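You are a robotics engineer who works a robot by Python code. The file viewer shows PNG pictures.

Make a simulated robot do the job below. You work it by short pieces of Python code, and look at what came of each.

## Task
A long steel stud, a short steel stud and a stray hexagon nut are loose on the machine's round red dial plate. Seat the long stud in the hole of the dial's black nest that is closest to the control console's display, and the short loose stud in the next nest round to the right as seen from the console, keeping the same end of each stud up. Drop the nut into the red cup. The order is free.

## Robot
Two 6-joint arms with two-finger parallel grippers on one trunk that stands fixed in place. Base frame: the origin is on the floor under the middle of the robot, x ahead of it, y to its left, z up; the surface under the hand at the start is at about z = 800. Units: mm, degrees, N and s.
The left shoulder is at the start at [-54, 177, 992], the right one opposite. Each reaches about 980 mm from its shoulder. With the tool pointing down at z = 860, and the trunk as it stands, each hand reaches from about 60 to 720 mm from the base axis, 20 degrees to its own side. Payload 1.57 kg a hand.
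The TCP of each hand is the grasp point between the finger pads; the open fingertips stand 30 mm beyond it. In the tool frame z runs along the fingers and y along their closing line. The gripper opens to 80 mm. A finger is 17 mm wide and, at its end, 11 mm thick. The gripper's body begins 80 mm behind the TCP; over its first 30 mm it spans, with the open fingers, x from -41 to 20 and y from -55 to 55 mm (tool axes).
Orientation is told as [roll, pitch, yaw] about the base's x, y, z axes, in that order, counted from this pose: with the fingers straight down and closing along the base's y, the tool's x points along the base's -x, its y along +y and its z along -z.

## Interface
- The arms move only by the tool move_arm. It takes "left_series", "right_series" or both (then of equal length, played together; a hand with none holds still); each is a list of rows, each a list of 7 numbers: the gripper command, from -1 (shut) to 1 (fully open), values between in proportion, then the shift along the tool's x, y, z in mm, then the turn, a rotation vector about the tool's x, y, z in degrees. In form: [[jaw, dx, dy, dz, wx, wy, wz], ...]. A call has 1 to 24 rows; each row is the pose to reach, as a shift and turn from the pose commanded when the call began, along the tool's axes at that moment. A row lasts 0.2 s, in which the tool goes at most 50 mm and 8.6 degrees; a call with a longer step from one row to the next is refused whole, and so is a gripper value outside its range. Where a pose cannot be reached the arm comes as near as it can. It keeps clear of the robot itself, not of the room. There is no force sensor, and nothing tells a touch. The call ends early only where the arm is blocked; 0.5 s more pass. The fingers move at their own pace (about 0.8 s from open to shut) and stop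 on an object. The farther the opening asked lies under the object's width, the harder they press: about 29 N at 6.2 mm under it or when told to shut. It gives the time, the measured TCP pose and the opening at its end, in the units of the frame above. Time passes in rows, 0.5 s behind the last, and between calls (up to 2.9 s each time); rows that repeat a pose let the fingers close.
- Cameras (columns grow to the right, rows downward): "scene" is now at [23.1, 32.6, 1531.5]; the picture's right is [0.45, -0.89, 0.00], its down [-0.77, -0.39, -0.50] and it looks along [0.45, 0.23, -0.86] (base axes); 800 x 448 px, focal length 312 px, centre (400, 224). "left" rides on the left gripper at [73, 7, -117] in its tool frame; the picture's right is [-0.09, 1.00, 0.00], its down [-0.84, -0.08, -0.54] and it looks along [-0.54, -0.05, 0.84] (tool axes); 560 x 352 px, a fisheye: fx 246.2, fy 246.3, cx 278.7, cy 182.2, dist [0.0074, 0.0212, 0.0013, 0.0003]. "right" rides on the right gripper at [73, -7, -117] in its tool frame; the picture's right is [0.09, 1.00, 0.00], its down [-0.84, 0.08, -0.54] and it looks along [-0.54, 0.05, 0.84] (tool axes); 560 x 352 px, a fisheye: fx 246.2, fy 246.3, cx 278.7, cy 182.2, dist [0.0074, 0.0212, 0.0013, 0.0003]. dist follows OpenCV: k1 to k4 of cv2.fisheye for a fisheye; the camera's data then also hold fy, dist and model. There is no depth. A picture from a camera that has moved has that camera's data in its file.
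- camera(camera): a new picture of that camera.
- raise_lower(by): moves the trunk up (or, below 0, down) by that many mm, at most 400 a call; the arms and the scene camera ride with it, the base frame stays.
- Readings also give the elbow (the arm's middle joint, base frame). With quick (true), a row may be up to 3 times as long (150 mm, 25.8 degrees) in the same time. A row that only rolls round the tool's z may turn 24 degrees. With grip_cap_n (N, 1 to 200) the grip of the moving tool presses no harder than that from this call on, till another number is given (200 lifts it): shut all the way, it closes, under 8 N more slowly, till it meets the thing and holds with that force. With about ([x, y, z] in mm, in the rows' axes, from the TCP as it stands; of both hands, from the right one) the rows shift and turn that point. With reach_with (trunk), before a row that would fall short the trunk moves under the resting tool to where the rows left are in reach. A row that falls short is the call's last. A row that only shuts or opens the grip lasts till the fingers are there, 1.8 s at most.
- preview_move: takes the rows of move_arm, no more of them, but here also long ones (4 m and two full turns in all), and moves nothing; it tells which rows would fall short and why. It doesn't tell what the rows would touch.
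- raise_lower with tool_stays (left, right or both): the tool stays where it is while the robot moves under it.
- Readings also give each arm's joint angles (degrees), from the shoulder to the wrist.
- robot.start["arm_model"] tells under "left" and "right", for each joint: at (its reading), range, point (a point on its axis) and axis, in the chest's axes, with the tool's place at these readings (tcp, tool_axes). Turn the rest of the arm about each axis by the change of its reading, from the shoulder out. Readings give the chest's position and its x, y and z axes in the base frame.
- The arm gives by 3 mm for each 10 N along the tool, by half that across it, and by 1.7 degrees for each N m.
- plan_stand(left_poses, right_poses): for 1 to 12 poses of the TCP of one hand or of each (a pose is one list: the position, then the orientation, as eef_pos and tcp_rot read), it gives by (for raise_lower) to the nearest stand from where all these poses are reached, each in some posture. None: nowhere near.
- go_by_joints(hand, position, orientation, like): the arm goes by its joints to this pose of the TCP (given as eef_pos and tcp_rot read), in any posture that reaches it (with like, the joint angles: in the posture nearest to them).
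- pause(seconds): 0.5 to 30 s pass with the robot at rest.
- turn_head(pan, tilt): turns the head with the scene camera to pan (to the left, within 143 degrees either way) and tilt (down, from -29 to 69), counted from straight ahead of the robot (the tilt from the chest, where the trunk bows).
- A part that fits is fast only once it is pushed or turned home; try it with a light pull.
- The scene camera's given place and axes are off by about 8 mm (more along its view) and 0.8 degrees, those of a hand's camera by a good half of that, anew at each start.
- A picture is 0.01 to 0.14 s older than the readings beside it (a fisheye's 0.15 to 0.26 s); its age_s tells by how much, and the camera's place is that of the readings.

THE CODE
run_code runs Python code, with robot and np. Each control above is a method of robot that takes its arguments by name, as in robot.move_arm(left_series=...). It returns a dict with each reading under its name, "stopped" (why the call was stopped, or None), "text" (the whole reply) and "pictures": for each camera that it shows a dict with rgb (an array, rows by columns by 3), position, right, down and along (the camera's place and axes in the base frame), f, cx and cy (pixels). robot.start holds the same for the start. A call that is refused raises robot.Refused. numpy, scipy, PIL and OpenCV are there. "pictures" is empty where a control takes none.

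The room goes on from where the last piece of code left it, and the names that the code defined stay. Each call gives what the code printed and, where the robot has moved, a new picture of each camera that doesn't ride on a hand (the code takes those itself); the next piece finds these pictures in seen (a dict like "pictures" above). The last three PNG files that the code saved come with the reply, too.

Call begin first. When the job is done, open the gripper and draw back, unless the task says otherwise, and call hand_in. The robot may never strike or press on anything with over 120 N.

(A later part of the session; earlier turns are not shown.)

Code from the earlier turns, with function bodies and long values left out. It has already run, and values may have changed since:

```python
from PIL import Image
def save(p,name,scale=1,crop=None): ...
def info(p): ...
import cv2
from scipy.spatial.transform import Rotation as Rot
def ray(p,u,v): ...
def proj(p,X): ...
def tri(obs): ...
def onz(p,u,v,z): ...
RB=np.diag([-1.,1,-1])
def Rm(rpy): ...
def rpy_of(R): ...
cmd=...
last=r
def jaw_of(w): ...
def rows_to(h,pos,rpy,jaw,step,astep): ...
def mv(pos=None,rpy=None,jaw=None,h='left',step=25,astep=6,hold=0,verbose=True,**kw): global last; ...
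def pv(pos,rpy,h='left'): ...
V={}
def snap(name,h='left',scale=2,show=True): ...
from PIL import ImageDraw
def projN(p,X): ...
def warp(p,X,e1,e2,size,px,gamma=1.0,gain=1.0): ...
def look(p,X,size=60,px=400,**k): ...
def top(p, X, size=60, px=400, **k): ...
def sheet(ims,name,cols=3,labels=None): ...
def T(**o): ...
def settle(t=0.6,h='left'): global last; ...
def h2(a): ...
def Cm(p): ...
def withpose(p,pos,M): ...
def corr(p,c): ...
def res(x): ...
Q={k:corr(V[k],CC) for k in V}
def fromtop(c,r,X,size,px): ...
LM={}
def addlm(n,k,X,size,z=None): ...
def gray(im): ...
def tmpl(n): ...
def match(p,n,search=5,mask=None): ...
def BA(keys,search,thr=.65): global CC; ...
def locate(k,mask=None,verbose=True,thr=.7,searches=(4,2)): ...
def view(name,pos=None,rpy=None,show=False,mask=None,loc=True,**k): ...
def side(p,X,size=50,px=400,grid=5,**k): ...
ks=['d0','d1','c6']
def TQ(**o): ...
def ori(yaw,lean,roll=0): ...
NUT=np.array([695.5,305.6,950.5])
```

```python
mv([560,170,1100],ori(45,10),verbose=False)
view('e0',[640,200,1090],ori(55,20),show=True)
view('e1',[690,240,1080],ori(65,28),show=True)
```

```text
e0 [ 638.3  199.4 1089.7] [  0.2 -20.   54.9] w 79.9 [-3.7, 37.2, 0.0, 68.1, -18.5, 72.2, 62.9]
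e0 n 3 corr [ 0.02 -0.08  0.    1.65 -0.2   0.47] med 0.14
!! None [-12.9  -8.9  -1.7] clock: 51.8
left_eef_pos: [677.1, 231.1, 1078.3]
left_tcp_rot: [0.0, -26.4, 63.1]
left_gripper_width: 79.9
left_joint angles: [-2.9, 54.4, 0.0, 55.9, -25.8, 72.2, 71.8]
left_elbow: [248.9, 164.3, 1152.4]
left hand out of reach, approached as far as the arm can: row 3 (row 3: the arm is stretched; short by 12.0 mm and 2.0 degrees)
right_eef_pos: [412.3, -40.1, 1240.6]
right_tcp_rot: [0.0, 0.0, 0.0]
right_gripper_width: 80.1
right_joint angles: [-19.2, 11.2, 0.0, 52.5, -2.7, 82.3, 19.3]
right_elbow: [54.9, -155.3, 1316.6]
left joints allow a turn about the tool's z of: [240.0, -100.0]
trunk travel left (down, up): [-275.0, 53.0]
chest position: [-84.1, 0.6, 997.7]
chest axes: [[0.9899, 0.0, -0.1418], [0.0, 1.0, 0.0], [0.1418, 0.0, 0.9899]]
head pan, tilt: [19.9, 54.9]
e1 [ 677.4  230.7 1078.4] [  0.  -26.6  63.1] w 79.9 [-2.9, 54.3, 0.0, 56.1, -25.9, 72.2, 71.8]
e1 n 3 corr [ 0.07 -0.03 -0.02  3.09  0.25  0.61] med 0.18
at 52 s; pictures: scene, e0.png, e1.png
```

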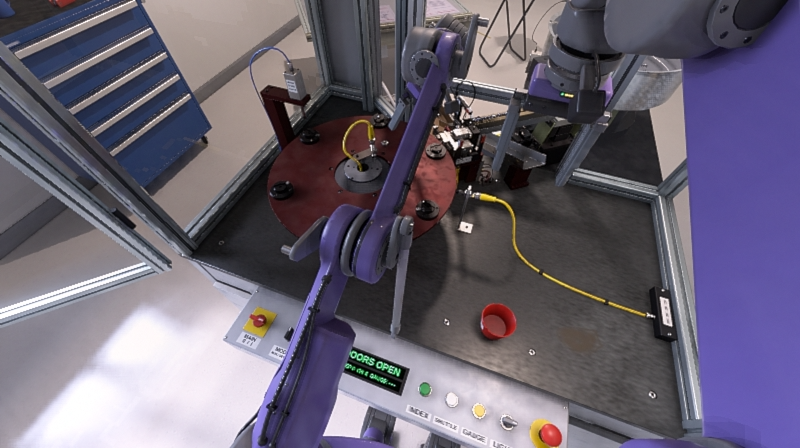

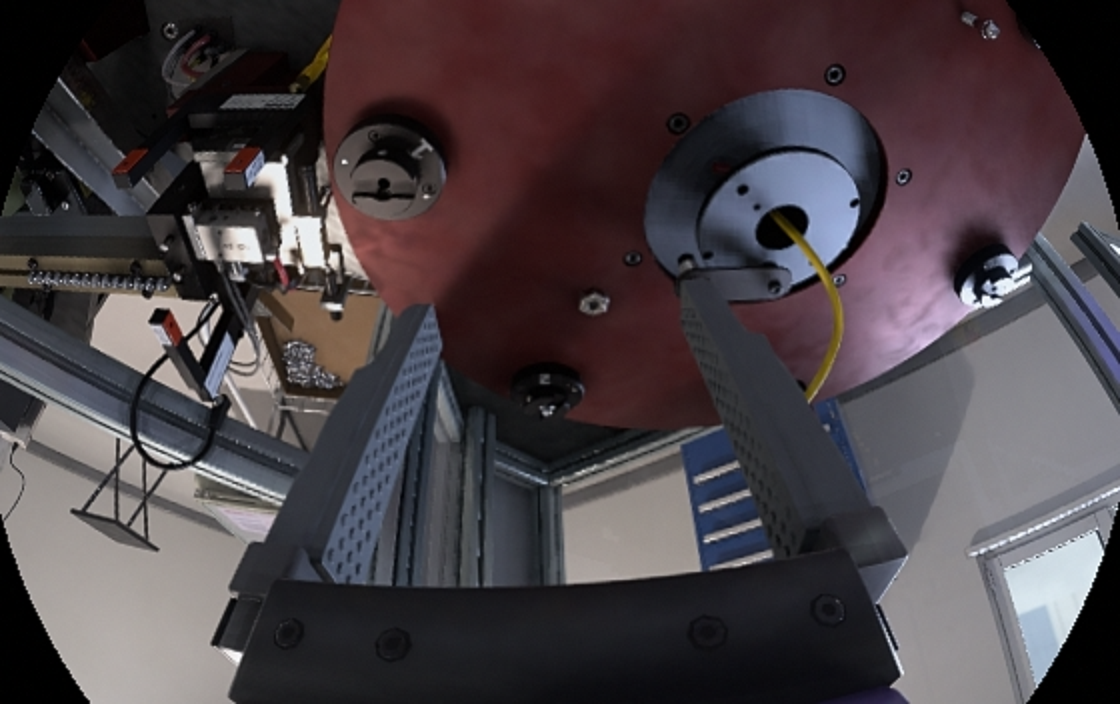

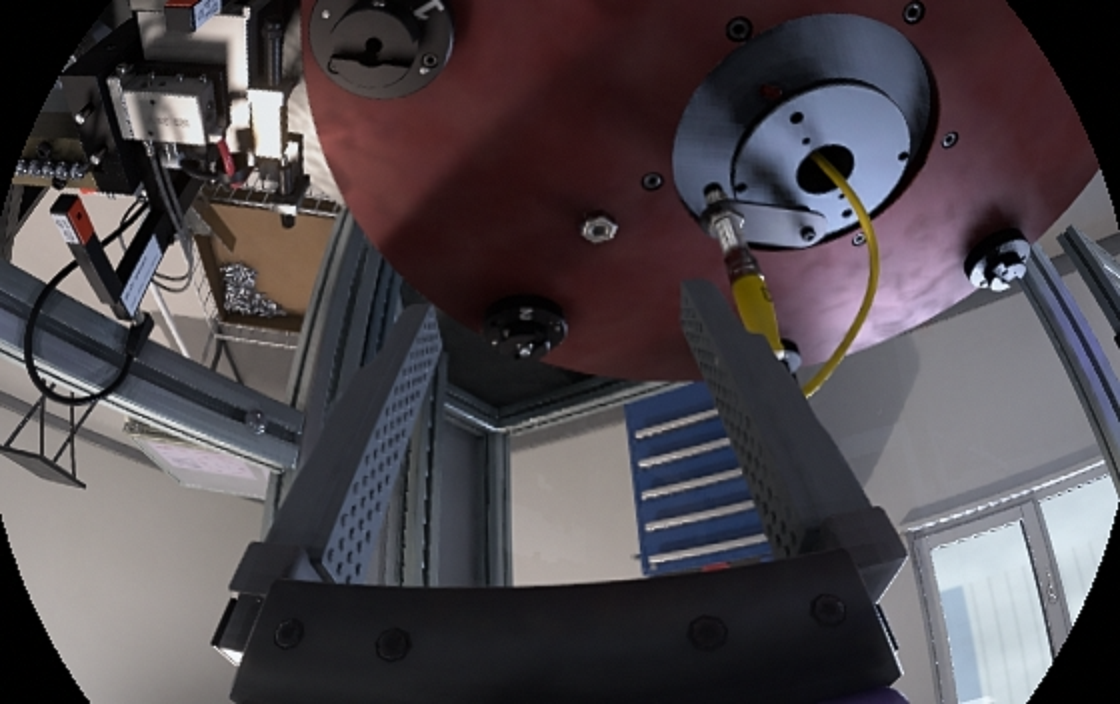

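```python
def resync(h='left'):
    cmd[h][0]=np.array(last[h+'_eef_pos'],float);cmd[h][1]=Rm(last[h+'_tcp_rot'])
resync()
mv([560,170,1100],ori(45,10))
nut=TQ(e0=h2((594,302)),e1=h2((599,229)),c1=(475,197),c4=(224,285),c5=(112,227));print(nut)
far=TQ(e0=h2((547,411)),e1=h2((524,350)),c6=(298,240));print(far)
sheet([side(Q[k],[779.5,360.5,970],70,400,gamma=.5) for k in ['e0','e1','c6']]+[top(Q[k],[*nut[0][:2],954],50,400,gamma=.7) for k in ['e0','e1','c5']],'a.png')
```

```text
left [562.1, 171.1, 1099.9] [-0.2, -10.1, 45.2] w 79.9 err [ 2.1  1.1 -0.1] J [-3.3, 22.8, 0.0, 73.9, -8.1, 75.2, 50.0]
(array([692.22, 304.64, 955.35]), [0.49, 0.56, 0.6, 1.4, 0.54])
(array([772.03, 346.51, 976.44]), [5.68, 4.91, 10.51])
at 54 s; pictures: scene, a.png
```

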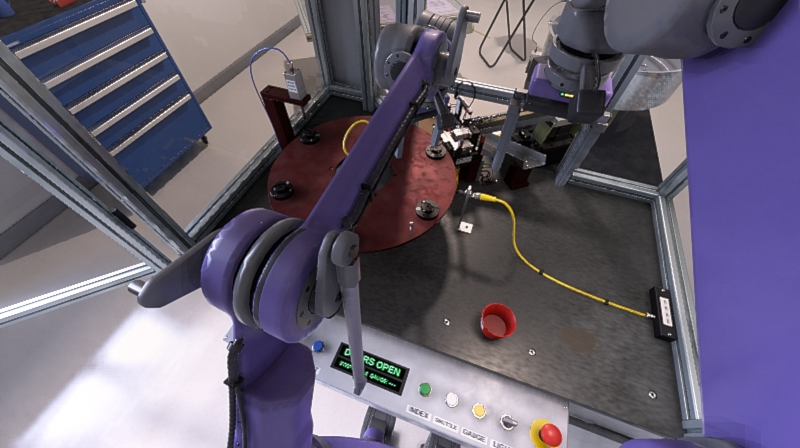

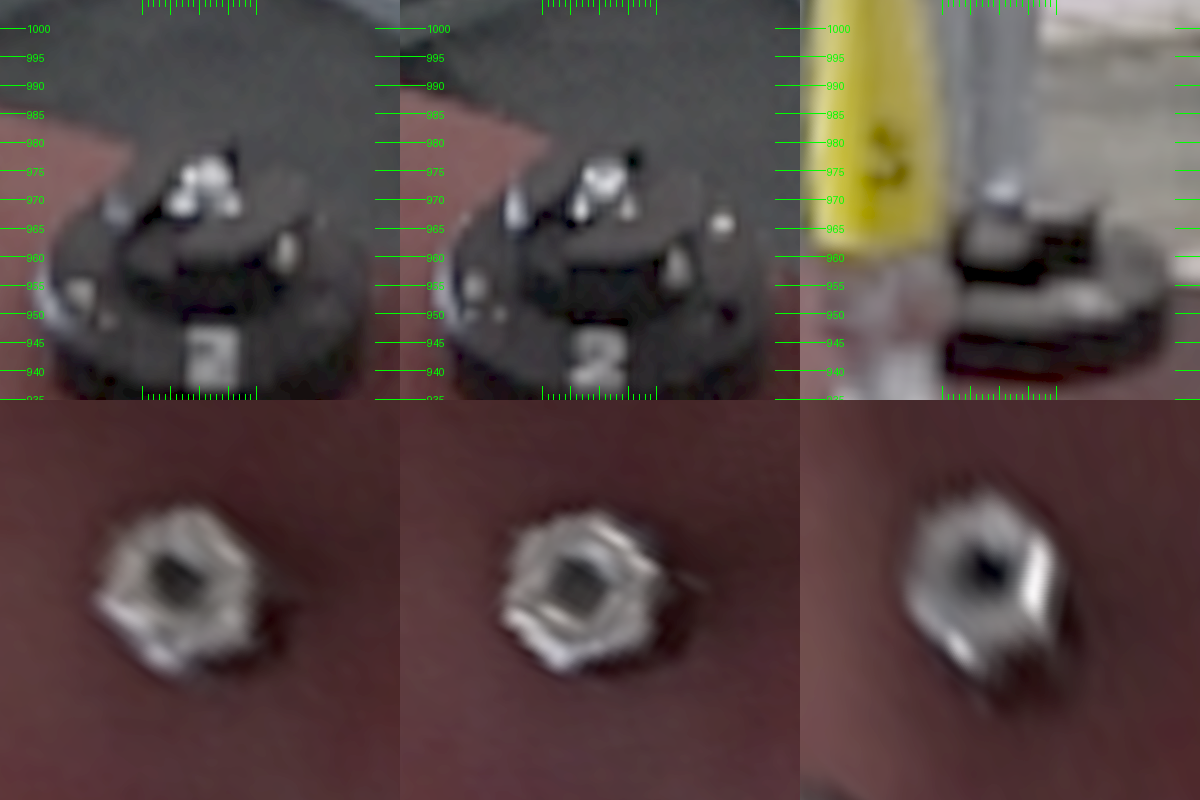

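```python
offs=[];Ms=[]
for k in ['c%d'%i for i in range(10)]:
    R=Rm(V[k]['rpy']);offs.append(R.T@(Q[k]['position']-V[k]['tcp']));Ms.append(R.T@Cm(Q[k]))
CT=np.mean(offs,0);MT=Rot.from_matrix(Ms).mean().as_matrix();print(CT,np.std(offs,0),MT)
def toolpose(q):
    R=Cm(q)@MT.T;return q['position']-R@CT,R
camT=withpose(V['c0'],CT,MT)
def intool(k): return withpose(V[k],CT,MT)
mv([433.3,138.4,1050],[0,0,0],verbose=False)
view('f0');print(toolpose(Q['f0'])[0],rpy_of(toolpose(Q['f0'])[1]))
mv(jaw=jaw_of(24));view('f1',show=True)
mv(jaw=-1);view('f2',show=True)
```

```text
[  73.01    7.35 -114.32] [0.55 0.71 0.55] [[-0.1  -0.83 -0.54]
 [ 1.   -0.08 -0.05]
 [-0.   -0.55  0.84]]
f0 [ 433.9  139.9 1050.8] [-0.1 -0.2  0.2] w 79.9 [-4.7, 4.7, 0.0, 89.6, -0.7, 81.8, 5.0]
f0 n 14 corr [-0.04 -0.01 -0.09 -0.54 -1.06  0.84] med 0.1
[ 433.85  139.92 1050.3 ] [-0.02 -0.08  0.17]
left [433.8, 139.9, 1050.9] [-0.1, -0.2, 0.2] w 24.5 err [0.5 1.5 0.9] J [-4.7, 4.7, 0.0, 89.6, -0.7, 81.8, 5.0]
f1 [ 433.8  139.9 1050.9] [-0.1 -0.2  0.2] w 24.5 [-4.7, 4.7, 0.0, 89.6, -0.7, 81.8, 5.0]
f1 n 12 corr [-0.03 -0.02 -0.06 -0.2  -1.1   0.83] med 0.12
left [433.8, 139.9, 1050.9] [-0.1, -0.2, 0.2] w 0.0 err [0.5 1.5 0.9] J [-4.7, 4.7, 0.0, 89.6, -0.7, 81.8, 5.0]
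f2 [ 433.8  139.9 1050.9] [-0.1 -0.2  0.2] w 0.0 [-4.7, 4.7, 0.0, 89.6, -0.7, 81.8, 5.0]
f2 n 10 corr [-0.02 -0.03 -0.08 -0.3  -1.2   0.81] med 0.12
at 60 s; pictures: scene, f1.png, f2.png
```

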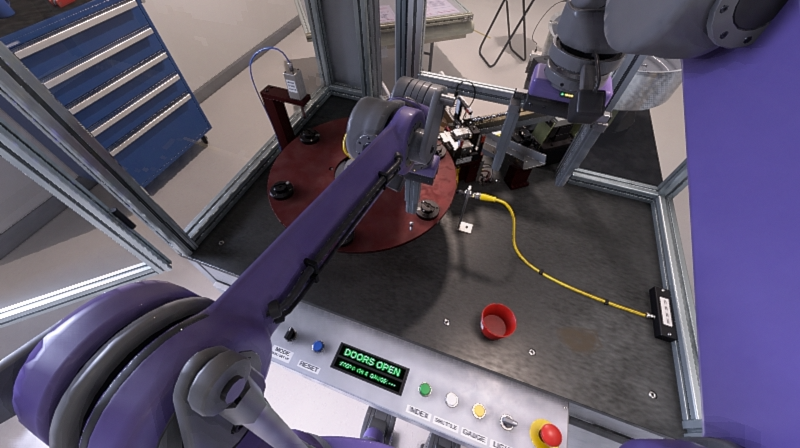

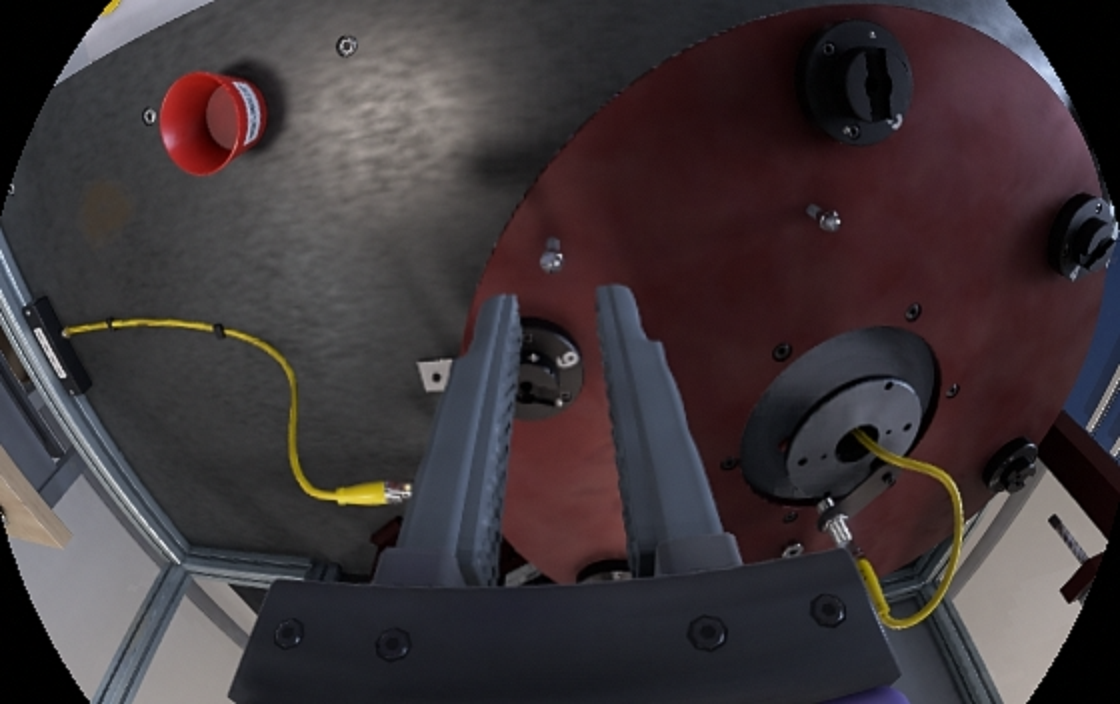

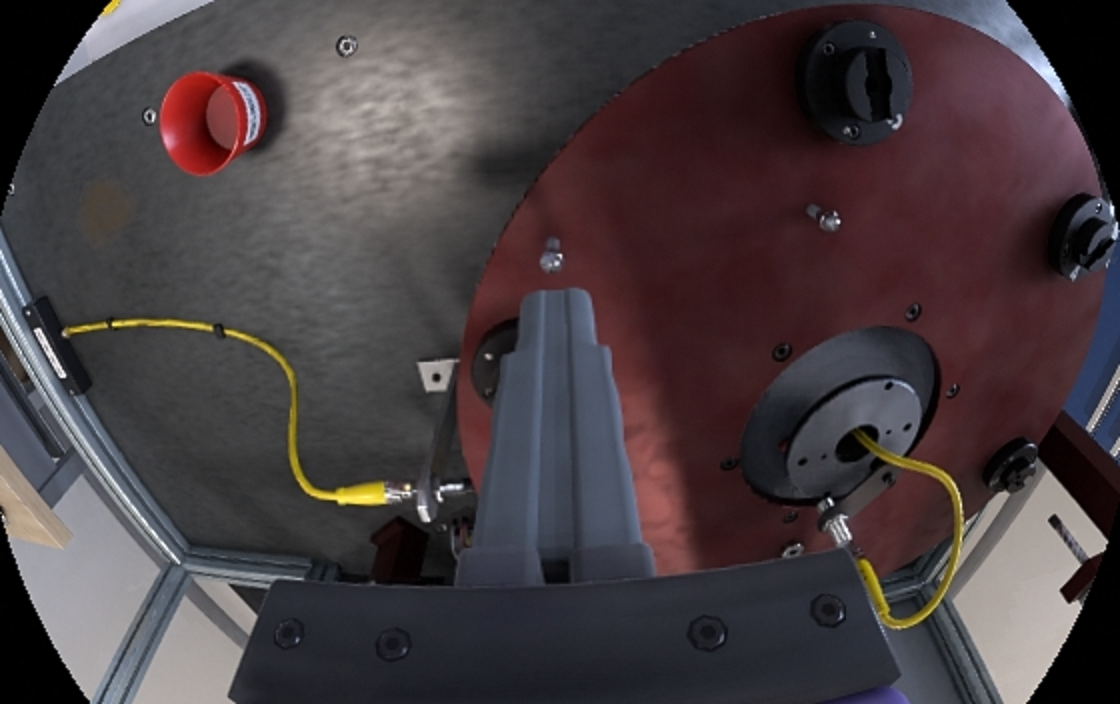

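```python
def gridim(im,size,c1,c2,step=5,sub=1):
    px=im.shape[0];I=Image.fromarray(im);d=ImageDraw.Draw(I)
    for u in np.arange(np.ceil(c1-size/2),c1+size/2,sub):
        x=(px-1)/2+(u-c1)*px/size;L=14 if u%step==0 else 5
        d.line([(x,0),(x,L)],fill=(0,255,0));d.line([(x,px-L),(x,px)],fill=(0,255,0))
        if u%step==0:d.text((x-6,15),'%d'%u,fill=(0,255,0))
    for u in np.arange(np.ceil(c2-size/2),c2+size/2,sub):
        y=(px-1)/2+(u-c2)*px/size;L=14 if u%step==0 else 5
        d.line([(0,y),(L,y)],fill=(0,255,0));d.line([(px-L,y),(px,y)],fill=(0,255,0))
        if u%step==0:d.text((16,y-5),'%d'%u,fill=(0,255,0))
    return np.array(I)
ey=np.array([0,1.,0]);ez=np.array([0,0,1.]);ex=np.array([1.,0,0])
def front(k,x=0,y=0,z=30,size=50,px=600,**kw): return gridim(warp(intool(k),[x,y,z],ey,ez,size,px,**kw),size,y,z)
def inner(k,y,z=15,size=50,px=600,**kw): return gridim(warp(intool(k),[0,y,z],ex,ez,size,px,**kw),size,0,z)
sheet([front('f2',8.5,z=20,gamma=.7),front('f1',8.5,z=20,gamma=.7),inner('f0',-40,gamma=.7),inner('f0',40,gamma=.7)],'a.png',2)
```

```text
at 60 s; pictures: a.png
```

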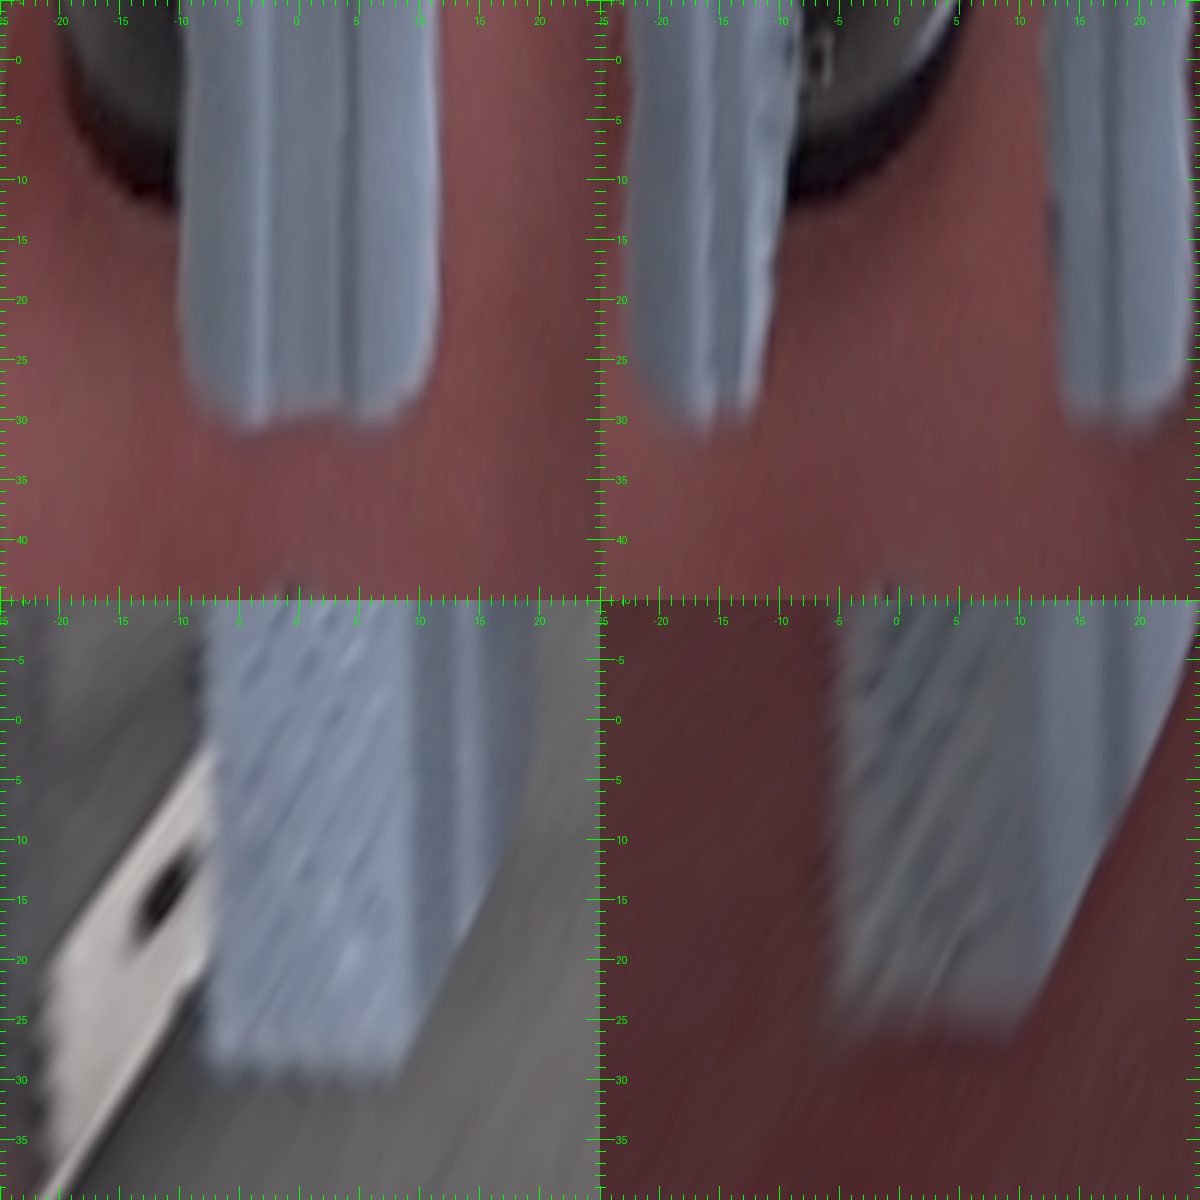

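```python
def axisview(k,X,size=24,px=300,**kw):
    p=Q[k];a=np.array(X,float)-p['position'];a/=np.linalg.norm(a)
    e1=np.cross(a,[0,0,1.]);e1/=np.linalg.norm(e1);e2=np.cross(a,e1)
    im=gridim(warp(p,X,e1,e2,size,px,gamma=.7),size,0,0)
    I=Image.fromarray(im);d=ImageDraw.Draw(I);d.text((60,px-30),'%s right=(%.2f,%.2f)'%(k,e1[0],e1[1]),fill=(255,255,0))
    for y in range(0,px,12): d.line([((px-1)/2,y),((px-1)/2,y+2)],fill=(0,255,0))
    return np.array(I)
sheet([axisview(k,[433.3,138.4,965],36) for k in ['f0','v3','c1','c2','c4','c5','v4','c6']],'a.png',4)
sheet([axisview(k,[423.3,263.8,961],36) for k in ['f0','v3','v4','c0','c3','c5','c8','c7']],'b.png',4)
```

```text
at 60 s; pictures: a.png, b.png
```

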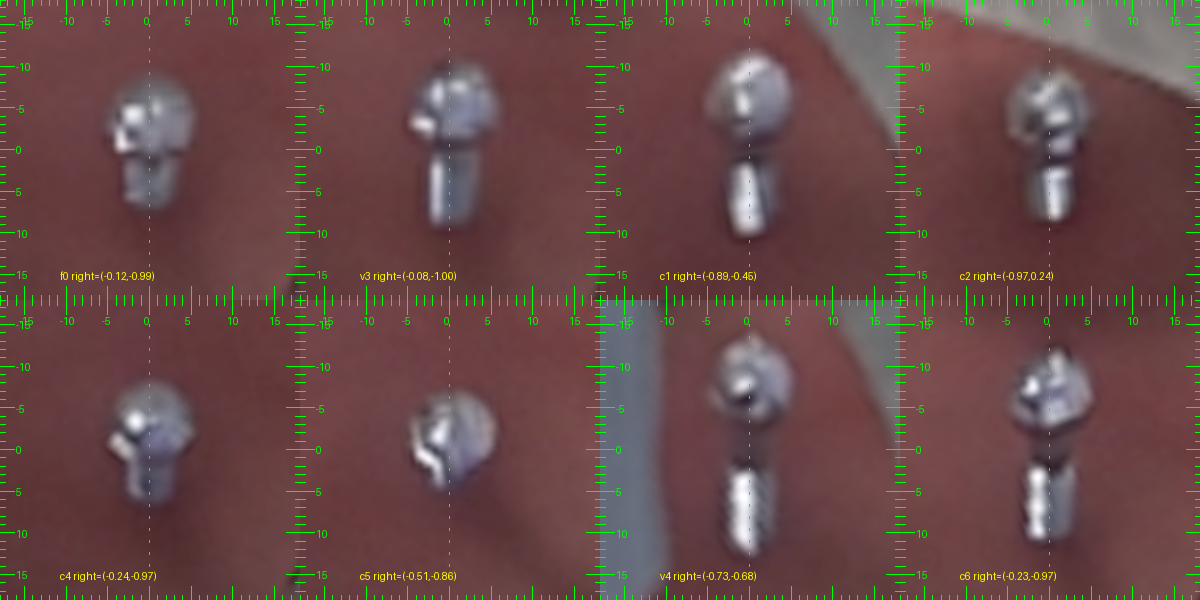

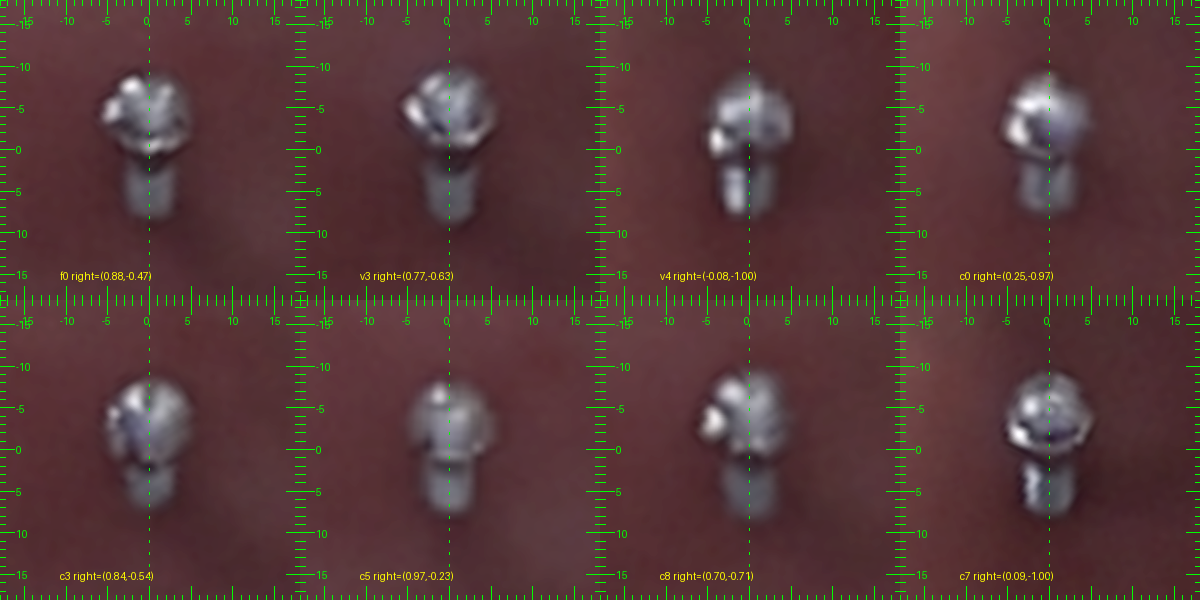

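```python
MASKC=np.zeros((352,560),np.uint8)
for poly in [[(478,286),(638,276),(672,340),(748,560),(748,590),(368,590),(398,520),(448,360)],[(230,570),(520,578),(850,540),(915,704),(230,704)]]:
    cv2.fillPoly(MASKC,[np.array(poly)//2],1)
cnt=[0]
def where(name=None,mask=None,quiet=False):
    cnt[0]+=1;name=name or 'w%d'%cnt[0]
    settle(0.5);p=snap(name,show=False)
    q=locate(name,MASKC if mask is None else mask,verbose=False)
    P,R=toolpose(q)
    if not quiet: print(name,'cmd',cmd['left'][0],'read',p['tcp'],p['rpy'],'vis',P,rpy_of(R),'w',p['w'])
    return P,R,name
GP=np.array([0.7,0.7,0])
SL=np.array([433.3,138.1]);SS=np.array([423.3,263.8])
mv([434,137.4,1022],[0,0,0],jaw=jaw_of(24),step=10,verbose=False)
where()
for d in [(0,-.5,0),(0,-.5,0),(0,-.5,0),(0,.5,0),(0,.5,0),(0,.5,0),(.5,0,0),(.5,0,0),(-.5,0,0),(-.5,0,0)]:
    mv(cmd['left'][0]+d,verbose=False,hold=1);where()
```

```text
w1 cmd [ 434.   137.4 1022. ] read [ 434.9  139.6 1023.2] [-0.1 -0.2  0.2] vis [ 435.29  138.87 1023.42] [ 0.04 -0.07  0.21] w 24.0
!! None [0.9 2.7 1.2] clock: 61.8
left_eef_pos: [434.9, 139.6, 1023.2]
left_tcp_rot: [-0.1, -0.2, 0.2]
left_gripper_width: 24.0
left_joint angles: [-4.8, 5.6, 0.0, 94.3, -0.7, 81.8, 5.1]
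left_elbow: [31.0, 174.9, 1325.9]
right_eef_pos: [412.4, -40.2, 1240.6]
right_tcp_rot: [0.0, 0.0, 0.0]
right_gripper_width: 80.1
right_joint angles: [-19.2, 11.2, 0.0, 52.5, -2.7, 82.3, 19.3]
right_elbow: [54.9, -155.3, 1316.6]
left joints allow a turn about the tool's z of: [170.0, -160.0]
trunk travel left (down, up): [-275.0, 53.0]
chest position: [-84.0, 0.6, 997.8]
chest axes: [[0.9899, 0.0, -0.1419], [0.0, 1.0, 0.0], [0.1419, 0.0, 0.9899]]
head pan, tilt: [19.9, 54.9]
w2 cmd [ 434.   136.9 1022. ] read [ 434.8  139.6 1023.2] [-0.1 -0.2  0.2] vis [ 435.28  138.87 1023.43] [ 0.04 -0.07  0.21] w 24.0
w3 cmd [ 434.   136.4 1022. ] read [ 434.5  138.7 1022.6] [-0.1 -0.2  0.2] vis [ 435.78  137.82 1022.47] [ 0.06 -0.02  0.23] w 24.0
w4 cmd [ 434.   135.9 1022. ] read [ 434.5  138.7 1022.6] [-0.1 -0.2  0.2] vis [ 435.79  137.8  1022.47] [ 0.07 -0.01  0.23] w 24.0
w5 cmd [ 434.   136.4 1022. ] read [ 434.5  138.7 1022.6] [-0.1 -0.2  0.2] vis [ 435.78  137.81 1022.48] [ 0.06 -0.02  0.23] w 24.0
!! None [ 0.8  3.2 -0.3] clock: 65.8
left_eef_pos: [434.8, 140.1, 1021.7]
left_tcp_rot: [-0.1, -0.2, 0.2]
left_gripper_width: 24.0
left_joint angles: [-4.8, 5.7, 0.0, 94.4, -0.7, 81.8, 5.0]
left_elbow: [31.0, 174.9, 1325.9]
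right_eef_pos: [412.4, -40.1, 1240.6]
right_tcp_rot: [0.0, 0.0, 0.0]
right_gripper_width: 80.1
right_joint angles: [-19.2, 11.2, 0.0, 52.5, -2.7, 82.3, 19.3]
right_elbow: [54.9, -155.3, 1316.6]
left joints allow a turn about the tool's z of: [170.0, -160.0]
trunk travel left (down, up): [-275.0, 53.0]
chest position: [-84.0, 0.6, 997.7]
chest axes: [[0.9899, 0.0, -0.1418], [0.0, 1.0, 0.0], [0.1418, 0.0, 0.9899]]
head pan, tilt: [19.9, 54.9]
w6 cmd [ 434.   136.9 1022. ] read [ 434.8  140.1 1021.7] [-0.1 -0.2  0.2] vis [ 435.23  138.99 1022.41] [-0.   -0.11  0.18] w 24.0
w7 cmd [ 434.   137.4 1022. ] read [ 434.8  140.1 1021.7] [-0.1 -0.2  0.2] vis [ 435.25  139.   1022.4 ] [-0.01 -0.11  0.18] w 24.0
!! None [1.6 2.5 1.2] clock: 67.9
left_eef_pos: [436.1, 139.9, 1023.2]
left_tcp_rot: [-0.1, -0.2, 0.2]
left_gripper_width: 24.0
left_joint angles: [-4.7, 5.9, 0.0, 94.4, -0.7, 81.8, 5.0]
left_elbow: [30.0, 174.6, 1325.0]
right_eef_pos: [412.4, -40.2, 1240.6]
right_tcp_rot: [0.0, 0.0, 0.0]
right_gripper_width: 80.1
right_joint angles: [-19.2, 11.2, 0.0, 52.5, -2.7, 82.3, 19.3]
right_elbow: [54.9, -155.3, 1316.6]
left joints allow a turn about the tool's z of: [170.0, -160.0]
trunk travel left (down, up): [-275.0, 53.0]
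chest position: [-84.0, 0.6, 997.8]
chest axes: [[0.9899, 0.0, -0.1419], [0.0, 1.0, 0.0], [0.1419, 0.0, 0.9899]]
head pan, tilt: [19.9, 54.9]
w8 cmd [ 434.5  137.4 1022. ] read [ 436.2  139.9 1023.2] [-0.1 -0.2  0.2] vis [ 436.69  139.38 1022.47] [ 0.01 -0.09  0.21] w 24.0
w9 cmd [ 435.   137.4 1022. ] read [ 436.1  139.9 1023.2] [-0.1 -0.2  0.2] vis [ 436.66  139.38 1022.46] [ 0.01 -0.09  0.2 ] w 24.0
!! None [1.6 2.5 1.2] clock: 69.8
left_eef_pos: [436.1, 139.9, 1023.2]
left_tcp_rot: [-0.1, -0.2, 0.2]
left_gripper_width: 24.0
left_joint angles: [-4.7, 5.9, 0.0, 94.4, -0.7, 81.8, 5.0]
left_elbow: [30.0, 174.6, 1325.0]
right_eef_pos: [412.4, -40.2, 1240.6]
right_tcp_rot: [0.0, 0.0, 0.0]
right_gripper_width: 80.1
right_joint angles: [-19.2, 11.2, 0.0, 52.5, -2.7, 82.3, 19.3]
right_elbow: [54.9, -155.3, 1316.6]
left joints allow a turn about the tool's z of: [170.0, -160.0]
trunk travel left (down, up): [-275.0, 53.0]
chest position: [-84.0, 0.6, 997.8]
chest axes: [[0.9899, 0.0, -0.1418], [0.0, 1.0, 0.0], [0.1418, 0.0, 0.9899]]
head pan, tilt: [19.9, 54.9]
w10 cmd [ 434.5  137.4 1022. ] read [ 436.1  139.9 1023.2] [-0.1 -0.2  0.2] vis [ 436.66  139.37 1022.46] [ 0.01 -0.09  0.21] w 24.0
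!! None [2.1 2.5 1.2] clock: 70.8
left_eef_pos: [436.1, 139.9, 1023.2]
left_tcp_rot: [-0.1, -0.2, 0.2]
left_gripper_width: 24.0
left_joint angles: [-4.7, 5.9, 0.0, 94.4, -0.7, 81.8, 5.0]
left_elbow: [30.0, 174.6, 1325.0]
right_eef_pos: [412.4, -40.2, 1240.6]
right_tcp_rot: [0.0, 0.0, 0.0]
right_gripper_width: 80.1
right_joint angles: [-19.2, 11.2, 0.0, 52.5, -2.7, 82.3, 19.3]
right_elbow: [54.9, -155.3, 1316.6]
left joints allow a turn about the tool's z of: [170.0, -160.0]
trunk travel left (down, up): [-275.0, 53.0]
chest position: [-84.0, 0.6, 997.8]
chest axes: [[0.9899, 0.0, -0.1418], [0.0, 1.0, 0.0], [0.1418, 0.0, 0.9899]]
head pan, tilt: [19.9, 54.9]
w11 cmd [ 434.   137.4 1022. ] read [ 436.1  139.9 1023.2] [-0.1 -0.2  0.2] vis [ 436.65  139.37 1022.48] [ 0.01 -0.09  0.21] w 24.0
at 71 s; pictures: scene
```

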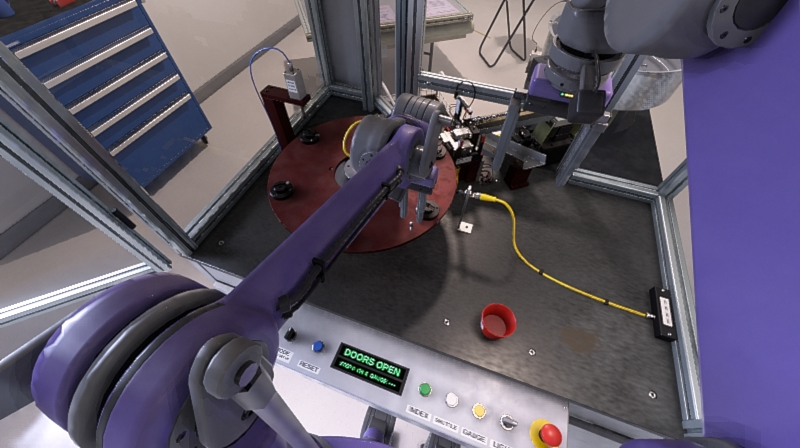

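```python
def mv(pos=None,rpy=None,jaw=None,h='left',step=25,astep=6,hold=0,verbose=True,**kw):
    global last
    pos,R1,d,w,n=rows_to(h,pos,rpy,jaw,step,astep)
    j=cmd[h][2] if jaw is None else jaw
    if n+hold>24:
        P,R,_=cmd[h]
        mid=rpy_of(R@Rot.from_rotvec(w/2,degrees=True).as_matrix())
        r=mv((P+pos)/2,mid,jaw,h,step,astep,0,False,**kw)
        if r['stopped']: return r
        return mv(pos,rpy_of(R1),jaw,h,step,astep,hold,verbose,**kw)
    rows=[[float(j)]+[float(x) for x in d*(i+1)/n]+[float(x) for x in w*(i+1)/n] for i in range(n)]
    rows+= [rows[-1]]*hold
    r=robot.move_arm(**{h+'_series':rows},**kw); last=r
    cmd[h]=[pos,R1,j]
    e=np.array(r[h+'_eef_pos'])-pos
    if r['stopped'] or np.linalg.norm(e)>6 or 'out of reach' in r['text']: print('!!',r['stopped'],e,r['text'])
    if verbose: print(h,r[h+'_eef_pos'],r[h+'_tcp_rot'],'w',r[h+'_gripper_width'],'err',e,'J',r[h+'_joint angles'])
    return r
def path(pts,h='left',**kw):
    global last
    P,R,j=cmd[h]
    rows=[[float(j)]+[float(x) for x in R.T@(np.array(p,float)-P)]+[0.,0.,0.] for p in pts]
    r=robot.move_arm(**{h+'_series':rows},**kw);last=r;cmd[h][0]=np.array(pts[-1],float)
    if r['stopped'] or 'out of reach' in r['text']: print('!!',r['text'])
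    return r
def tipw(P,R,t=(0.7,0.7,53)): return P+R@np.array(t)
for k in ['w%d'%i for i in range(1,12)]: print(k,tipw(*toolpose(Q[k])),match(Q[k],'Bdig',2,MASKC))
for dy in [0,-.25,-.5,-.75,-1,-1.25,-1.5,-1.5,-1.5]:
    t=np.array([433,137+dy,1022.])
    path([t+[0,0,4],t+[0,0,8],t+[0,0,6],t+[0,0,4],t+[0,0,2],t,t])
    P,R,k=where(quiet=True);print(dy,tipw(P,R),rpy_of(R),V[k]['tcp'])
```

```text
w1 [434.65 139.6  970.42] None
w2 [434.64 139.6  970.43] None
w3 [435.09 138.57 969.47] None
w4 [435.1  138.56 969.47] None
w5 [435.09 138.57 969.48] None
w6 [434.63 139.69 969.41] None
w7 [434.65 139.69 969.4 ] None
w8 [436.07 140.09 969.47] None
w9 [436.04 140.09 969.46] None
w10 [436.04 140.07 969.46] None
w11 [436.03 140.08 969.47] None
0 [434.2  140.13 969.28] [-0.01 -0.11  0.19] [ 434.5  138.9 1022.7]
-0.25 [434.37 138.87 969.16] [ 0.03 -0.04  0.21] [ 435.5  138.6 1022.4]
-0.5 [434.23 138.78 969.28] [ 0.04 -0.05  0.22] [ 435.4  138.6 1022.6]
-0.75 [433.77 139.1  969.78] [-0.02 -0.12  0.18] [ 434.5  138.6 1022.9]
-1 [435.   138.42 969.29] [ 0.05 -0.05  0.22] [ 435.3  139.4 1022.5]
-1.25 [434.64 137.89 969.5 ] [-0.   -0.11  0.19] [ 434.4  137.5 1022.6]
-1.5 [433.81 138.79 969.71] [ 0.01 -0.12  0.19] [ 434.   138.9 1022.5]
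-1.5 [435.29 138.56 970.17] [ 0.03 -0.08  0.22] [ 435.2  137.9 1024. ]
-1.5 [434.22 138.22 969.61] [ 0.02 -0.07  0.19] [ 435.   138.9 1022.7]
at 89 s; pictures: scene
```

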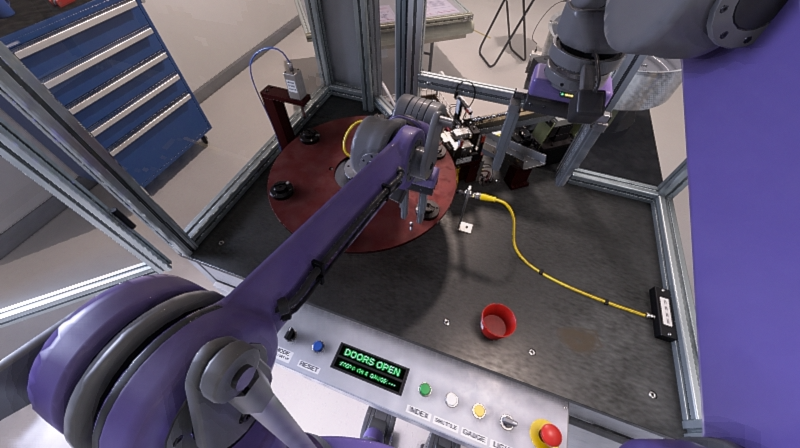

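```python
def rawshift(a,b,uv,r=10,m=5):
    A=gray(V[a]['rgb']);B=gray(V[b]['rgb']);u,v=int(round(uv[0])),int(round(uv[1]))
    t=cv2.resize(A[v-r:v+r+1,u-r:u+r+1],None,fx=8,fy=8,interpolation=cv2.INTER_CUBIC)
    im=cv2.resize(B[v-r-m:v+r+m+1,u-r-m:u+r+m+1],None,fx=8,fy=8,interpolation=cv2.INTER_CUBIC)
    c=cv2.matchTemplate(im,t,cv2.TM_CCOEFF_NORMED);i,j=np.unravel_index(c.argmax(),c.shape)
    return np.array([j/8-m,i/8-m])
pts=[[433.3,138.1,970],[423.3,263.8,965],LM['tab1']['X'],LM['scr0']['X']]
for i in range(1,21):
    k='w%d'%i
    print(k,[rawshift('w1',k,projN(Q['w1'],X)).tolist() for X in pts],'pred',projN(Q[k],pts[0])-projN(Q['w1'],pts[0]))
locate('w20',MASKC);save(V['w20'],'a.png',2)
```

```text
w1 [[0.0, 0.0], [0.0, 0.0], [0.0, 0.0], [0.0, 0.0]] pred [0. 0.]
w2 [[0.0, 0.0], [0.0, 0.0], [0.0, 0.0], [0.0, 0.0]] pred [-0.    0.01]
w3 [[1.25, 0.0], [1.625, 0.0], [0.25, -0.375], [1.125, 0.25]] pred [ 1.33 -0.17]
w4 [[1.375, -0.125], [1.625, 0.0], [0.25, -0.375], [1.25, 0.125]] pred [ 1.35 -0.19]
w5 [[1.25, -0.125], [1.625, 0.0], [0.25, -0.375], [1.125, 0.25]] pred [ 1.33 -0.17]
w6 [[0.125, 0.25], [0.75, 0.375], [-0.25, 0.0], [0.375, 0.625]] pred [-0.13  0.57]
w7 [[0.125, 0.25], [0.75, 0.375], [-0.25, 0.0], [0.375, 0.625]] pred [-0.14  0.56]
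w8 [[-0.5, -1.5], [0.375, -1.25], [-0.75, -0.875], [0.125, -0.375]] pred [-0.87 -1.21]
w9 [[-0.5, -1.5], [0.5, -1.125], [-0.75, -0.875], [0.125, -0.375]] pred [-0.86 -1.16]
w10 [[-0.5, -1.5], [0.5, -1.125], [-0.75, -0.875], [0.125, -0.375]] pred [-0.84 -1.16]
w11 [[-0.5, -1.5], [0.5, -1.125], [-0.75, -0.875], [0.125, -0.375]] pred [-0.85 -1.16]
w12 [[-0.375, 0.875], [0.25, 1.0], [-0.5, 0.25], [0.0, 1.0]] pred [-0.68  1.23]
w13 [[1.125, 1.125], [1.5, 1.0], [0.25, 0.0], [1.125, 0.875]] pred [1.02 0.94]
w14 [[1.125, 1.125], [1.5, 1.125], [0.375, 0.125], [1.0, 1.0]] pred [1.15 1.03]
w15 [[1.25, 1.125], [0.875, 1.125], [0.375, 0.5], [0.625, 0.875]] pred [0.79 1.37]
w16 [[1.75, -0.125], [1.875, 0.0], [0.375, -0.5], [1.625, 0.25]] pred [1.54 0.02]
w17 [[2.5, 0.125], [2.25, 0.25], [0.75, -0.25], [1.875, 0.375]] pred [2.31 0.3 ]
w18 [[1.25, 1.125], [1.125, 1.125], [0.5, 0.25], [0.875, 0.875]] pred [1.19 1.32]
w19 [[1.375, -1.0], [1.375, -0.625], [0.625, -0.75], [1.125, -0.5]] pred [ 1.33 -0.79]
w20 [[2.125, 0.625], [1.875, 0.75], [0.75, 0.0], [1.5, 0.625]] pred [1.92 0.8 ]
w20 n 8 corr [ 0.02 -0.1  -0.06  1.19 -0.78 -1.03] med 0.09
at 89 s; pictures: a.png
```

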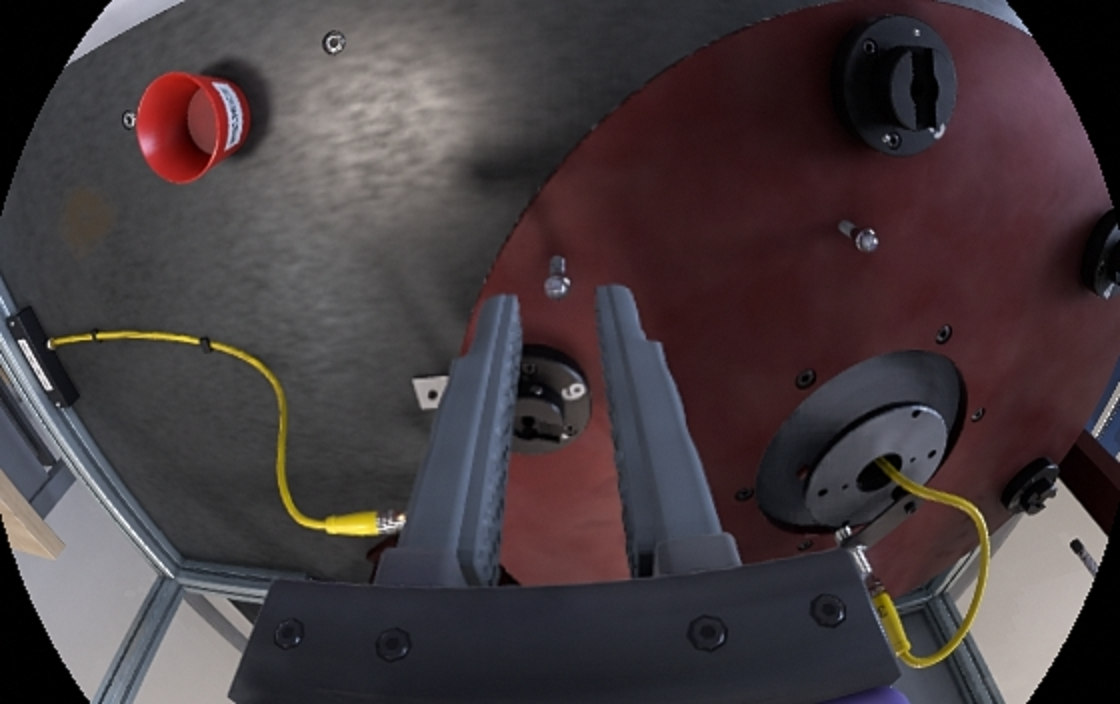

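```python
def servo(target,t,tol=(.5,.25,.7),bias=None,n=10,up=4,mask=None,meas=None):
    # bring tool point t to target (base), checked by vision; short rise and fall between tries
    target=np.array(target,float);R=cmd['left'][1];bs=[] if bias is None else [np.array(bias,float)]
    for i in range(n):
        P,Rv,k=where(quiet=True,mask=mask);X=P+Rv@np.array(t) if meas is None else meas(k);e=X-target
        print(k,'at',X,'err',e,rpy_of(Rv))
        if (np.abs(e)<=tol).all(): return k
        bs.append(X-cmd['left'][0]);b=np.mean(bs[-3:],0)
        c=target-b
        path([c+[0,0,up/2],c+[0,0,up],c+[0,0,up/2],c,c])
    P,Rv,k=where(mask=mask);return k
TIP=np.array([0.7,0.7,30])
k=servo([*SL,986],TIP,tol=(1,.35,1))
c=cmd['left'][0].copy();path([c-[0,0,z] for z in [3,6,9,12,14,15.5,15.5]])
k=servo([*SL,970.5],TIP,tol=(1,.25,.7))
sheet([front(k,0.7,0.7,35,size=50,gamma=.7),cv2.resize(V[k]['rgb'][100:200,230:330],(600,600),interpolation=cv2.INTER_CUBIC)],'a.png',2)
```

```text
w21 at [434.2  138.22 992.63] err [0.9  0.12 6.63] [ 0.02 -0.06  0.2 ]
w22 at [432.27 138.82 984.68] err [-1.03  0.72 -1.32] [ 0.   -0.12  0.19]
w23 at [433.27 137.11 986.18] err [-0.03 -0.99  0.18] [-0.04 -0.14  0.18]
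w24 at [434.27 137.32 986.74] err [ 0.97 -0.78  0.74] [ 0.03 -0.07  0.21]
w25 at [433.53 138.18 986.07] err [0.23 0.08 0.07] [-0.01 -0.07  0.2 ]
w26 at [433.18 138.09 969.96] err [-0.12 -0.01 -0.54] [ 0.02 -0.08  0.2 ]
at 99 s; pictures: scene, a.png
```

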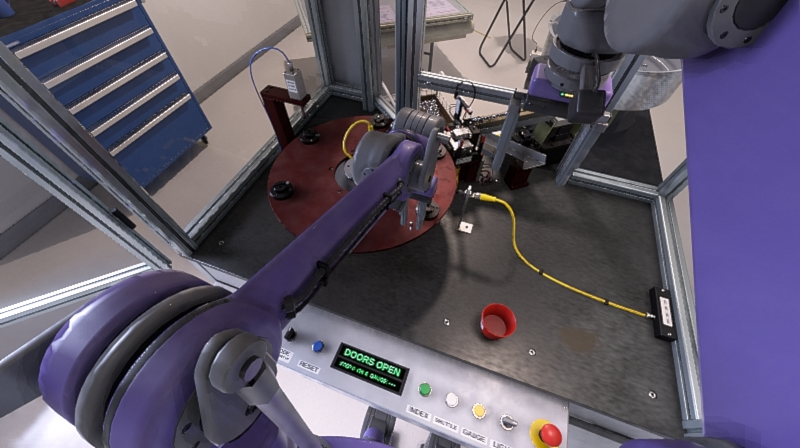

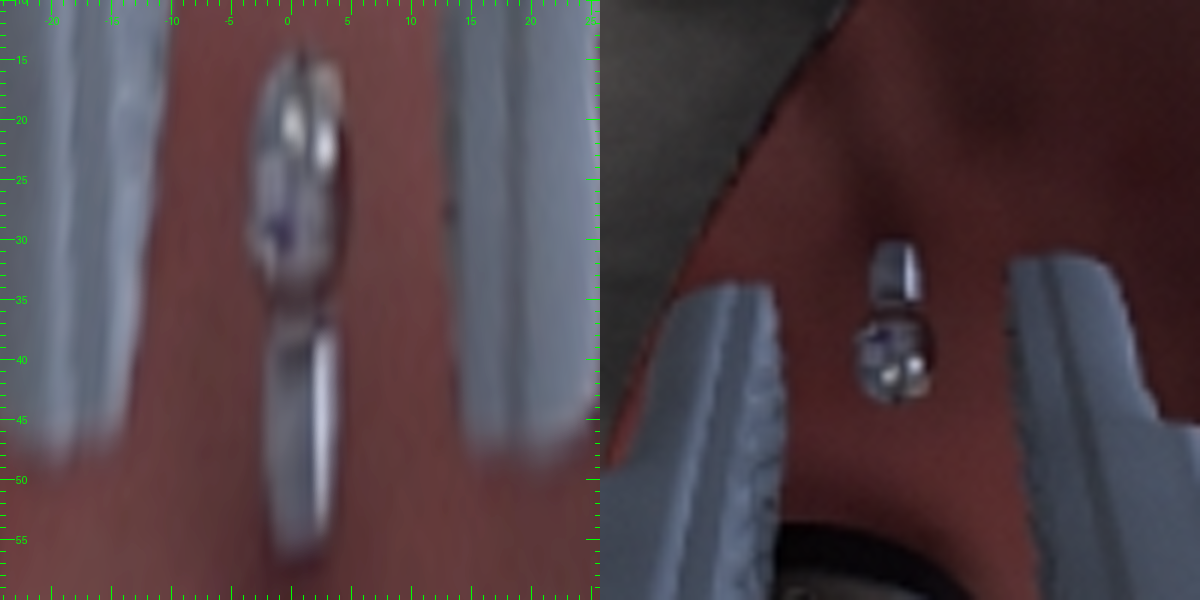

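```python
kpre=k
mv(jaw=jaw_of(14))
mv(jaw=-1,grip_cap_n=7,hold=2)
P,R,k1=where()
mv(jaw=-1,grip_cap_n=18,hold=2)
P,R,k2=where()
sheet([front(kk,0.7,0.7,37,size=50,px=400,gamma=.7) for kk in [kpre,k1,k2]]+[cv2.resize(V[kk]['rgb'][120:180,250:310],(400,400),interpolation=cv2.INTER_CUBIC) for kk in [kpre,k1,k2]],'a.png',3)
```

```text
left [432.8, 136.8, 1000.6] [-0.1, -0.2, 0.2] w 13.8 err [0.33 1.2  0.17] J [-5.1, 6.5, 0.0, 98.4, -0.8, 81.8, 5.4]
left [432.8, 136.8, 1000.6] [-0.1, -0.2, 0.2] w 8.4 err [0.33 1.2  0.17] J [-5.1, 6.5, 0.0, 98.4, -0.7, 81.8, 5.3]
w27 cmd [ 432.47  135.6  1000.43] read [ 432.8  136.8 1000.6] [-0.1 -0.2  0.2] vis [434.24 136.43 999.92] [ 0.04 -0.04  0.21] w 8.4
left [432.8, 136.8, 1000.6] [-0.1, -0.2, 0.2] w 7.9 err [0.33 1.2  0.17] J [-5.1, 6.5, 0.0, 98.4, -0.8, 81.8, 5.3]
w28 cmd [ 432.47  135.6  1000.43] read [ 432.8  136.8 1000.6] [-0.1 -0.2  0.2] vis [434.23 136.44 999.92] [ 0.04 -0.04  0.21] w 7.9
at 102 s; pictures: scene, a.png
```

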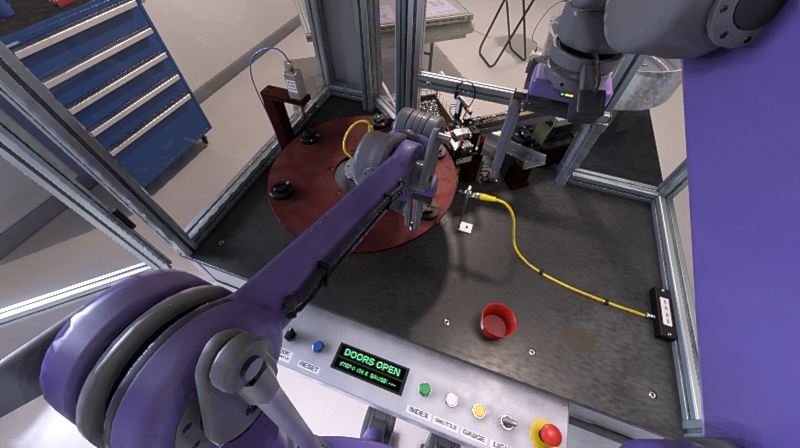

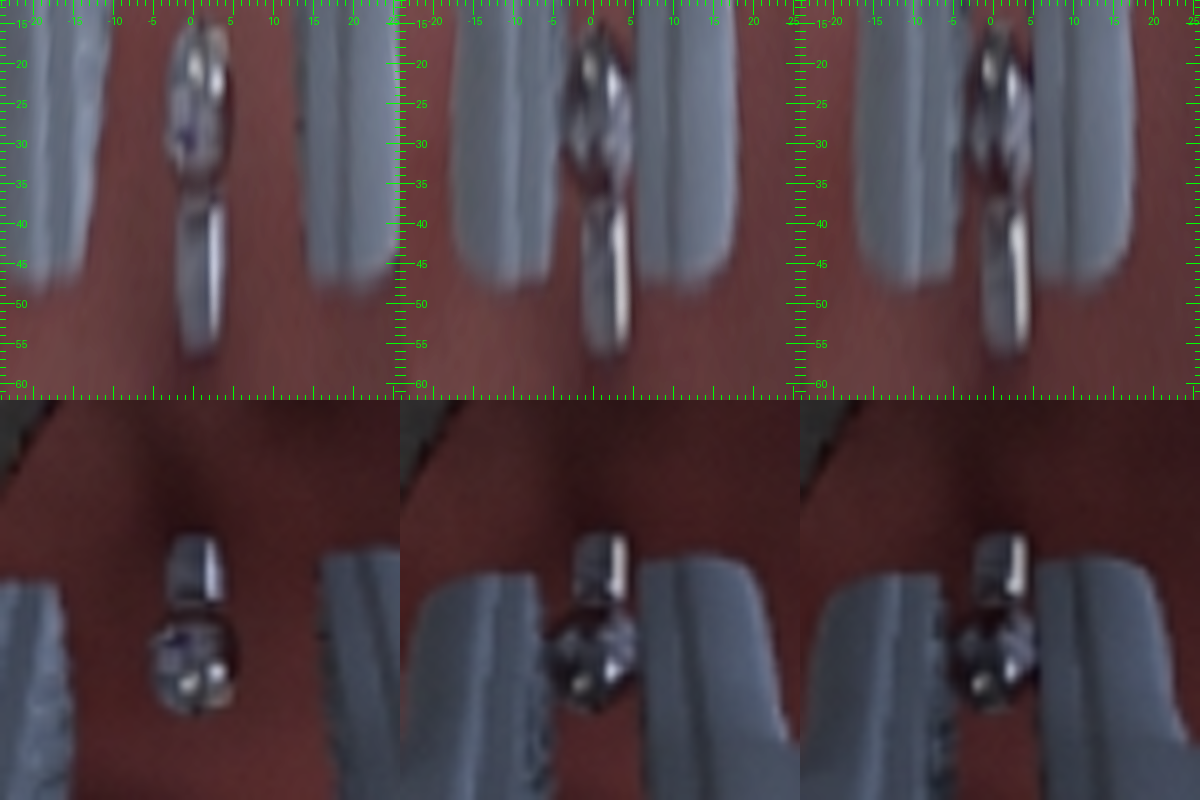

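```python
c=cmd['left'][0].copy();path([c+[0,0,z] for z in [2,5,10,20,30,40,45,45]])
P,R,k3=where()
mv(cmd['left'][0]+[-20,50,0],step=15,verbose=False)
P,R,k4=where()
ks=[k2,k3,k4]
sheet([front(kk,0.7,0.7,37,size=50,px=400,gamma=.7) for kk in ks]+[cv2.resize(V[kk]['rgb'][120:180,250:310],(400,400),interpolation=cv2.INTER_CUBIC) for kk in ks],'a.png',3)
```

```text
w29 cmd [ 432.47  135.6  1045.43] read [ 434.   137.9 1045.9] [-0.1 -0.2  0.2] vis [ 434.4   137.09 1046.09] [ 0.   -0.11  0.2 ] w 7.9
w30 cmd [ 412.47  185.6  1045.43] read [ 414.7  186.7 1045.6] [-0.1 -0.2  0.2] vis [ 413.91  187.05 1045.77] [-0.   -0.08  0.24] w 7.9
at 106 s; pictures: scene, a.png
```

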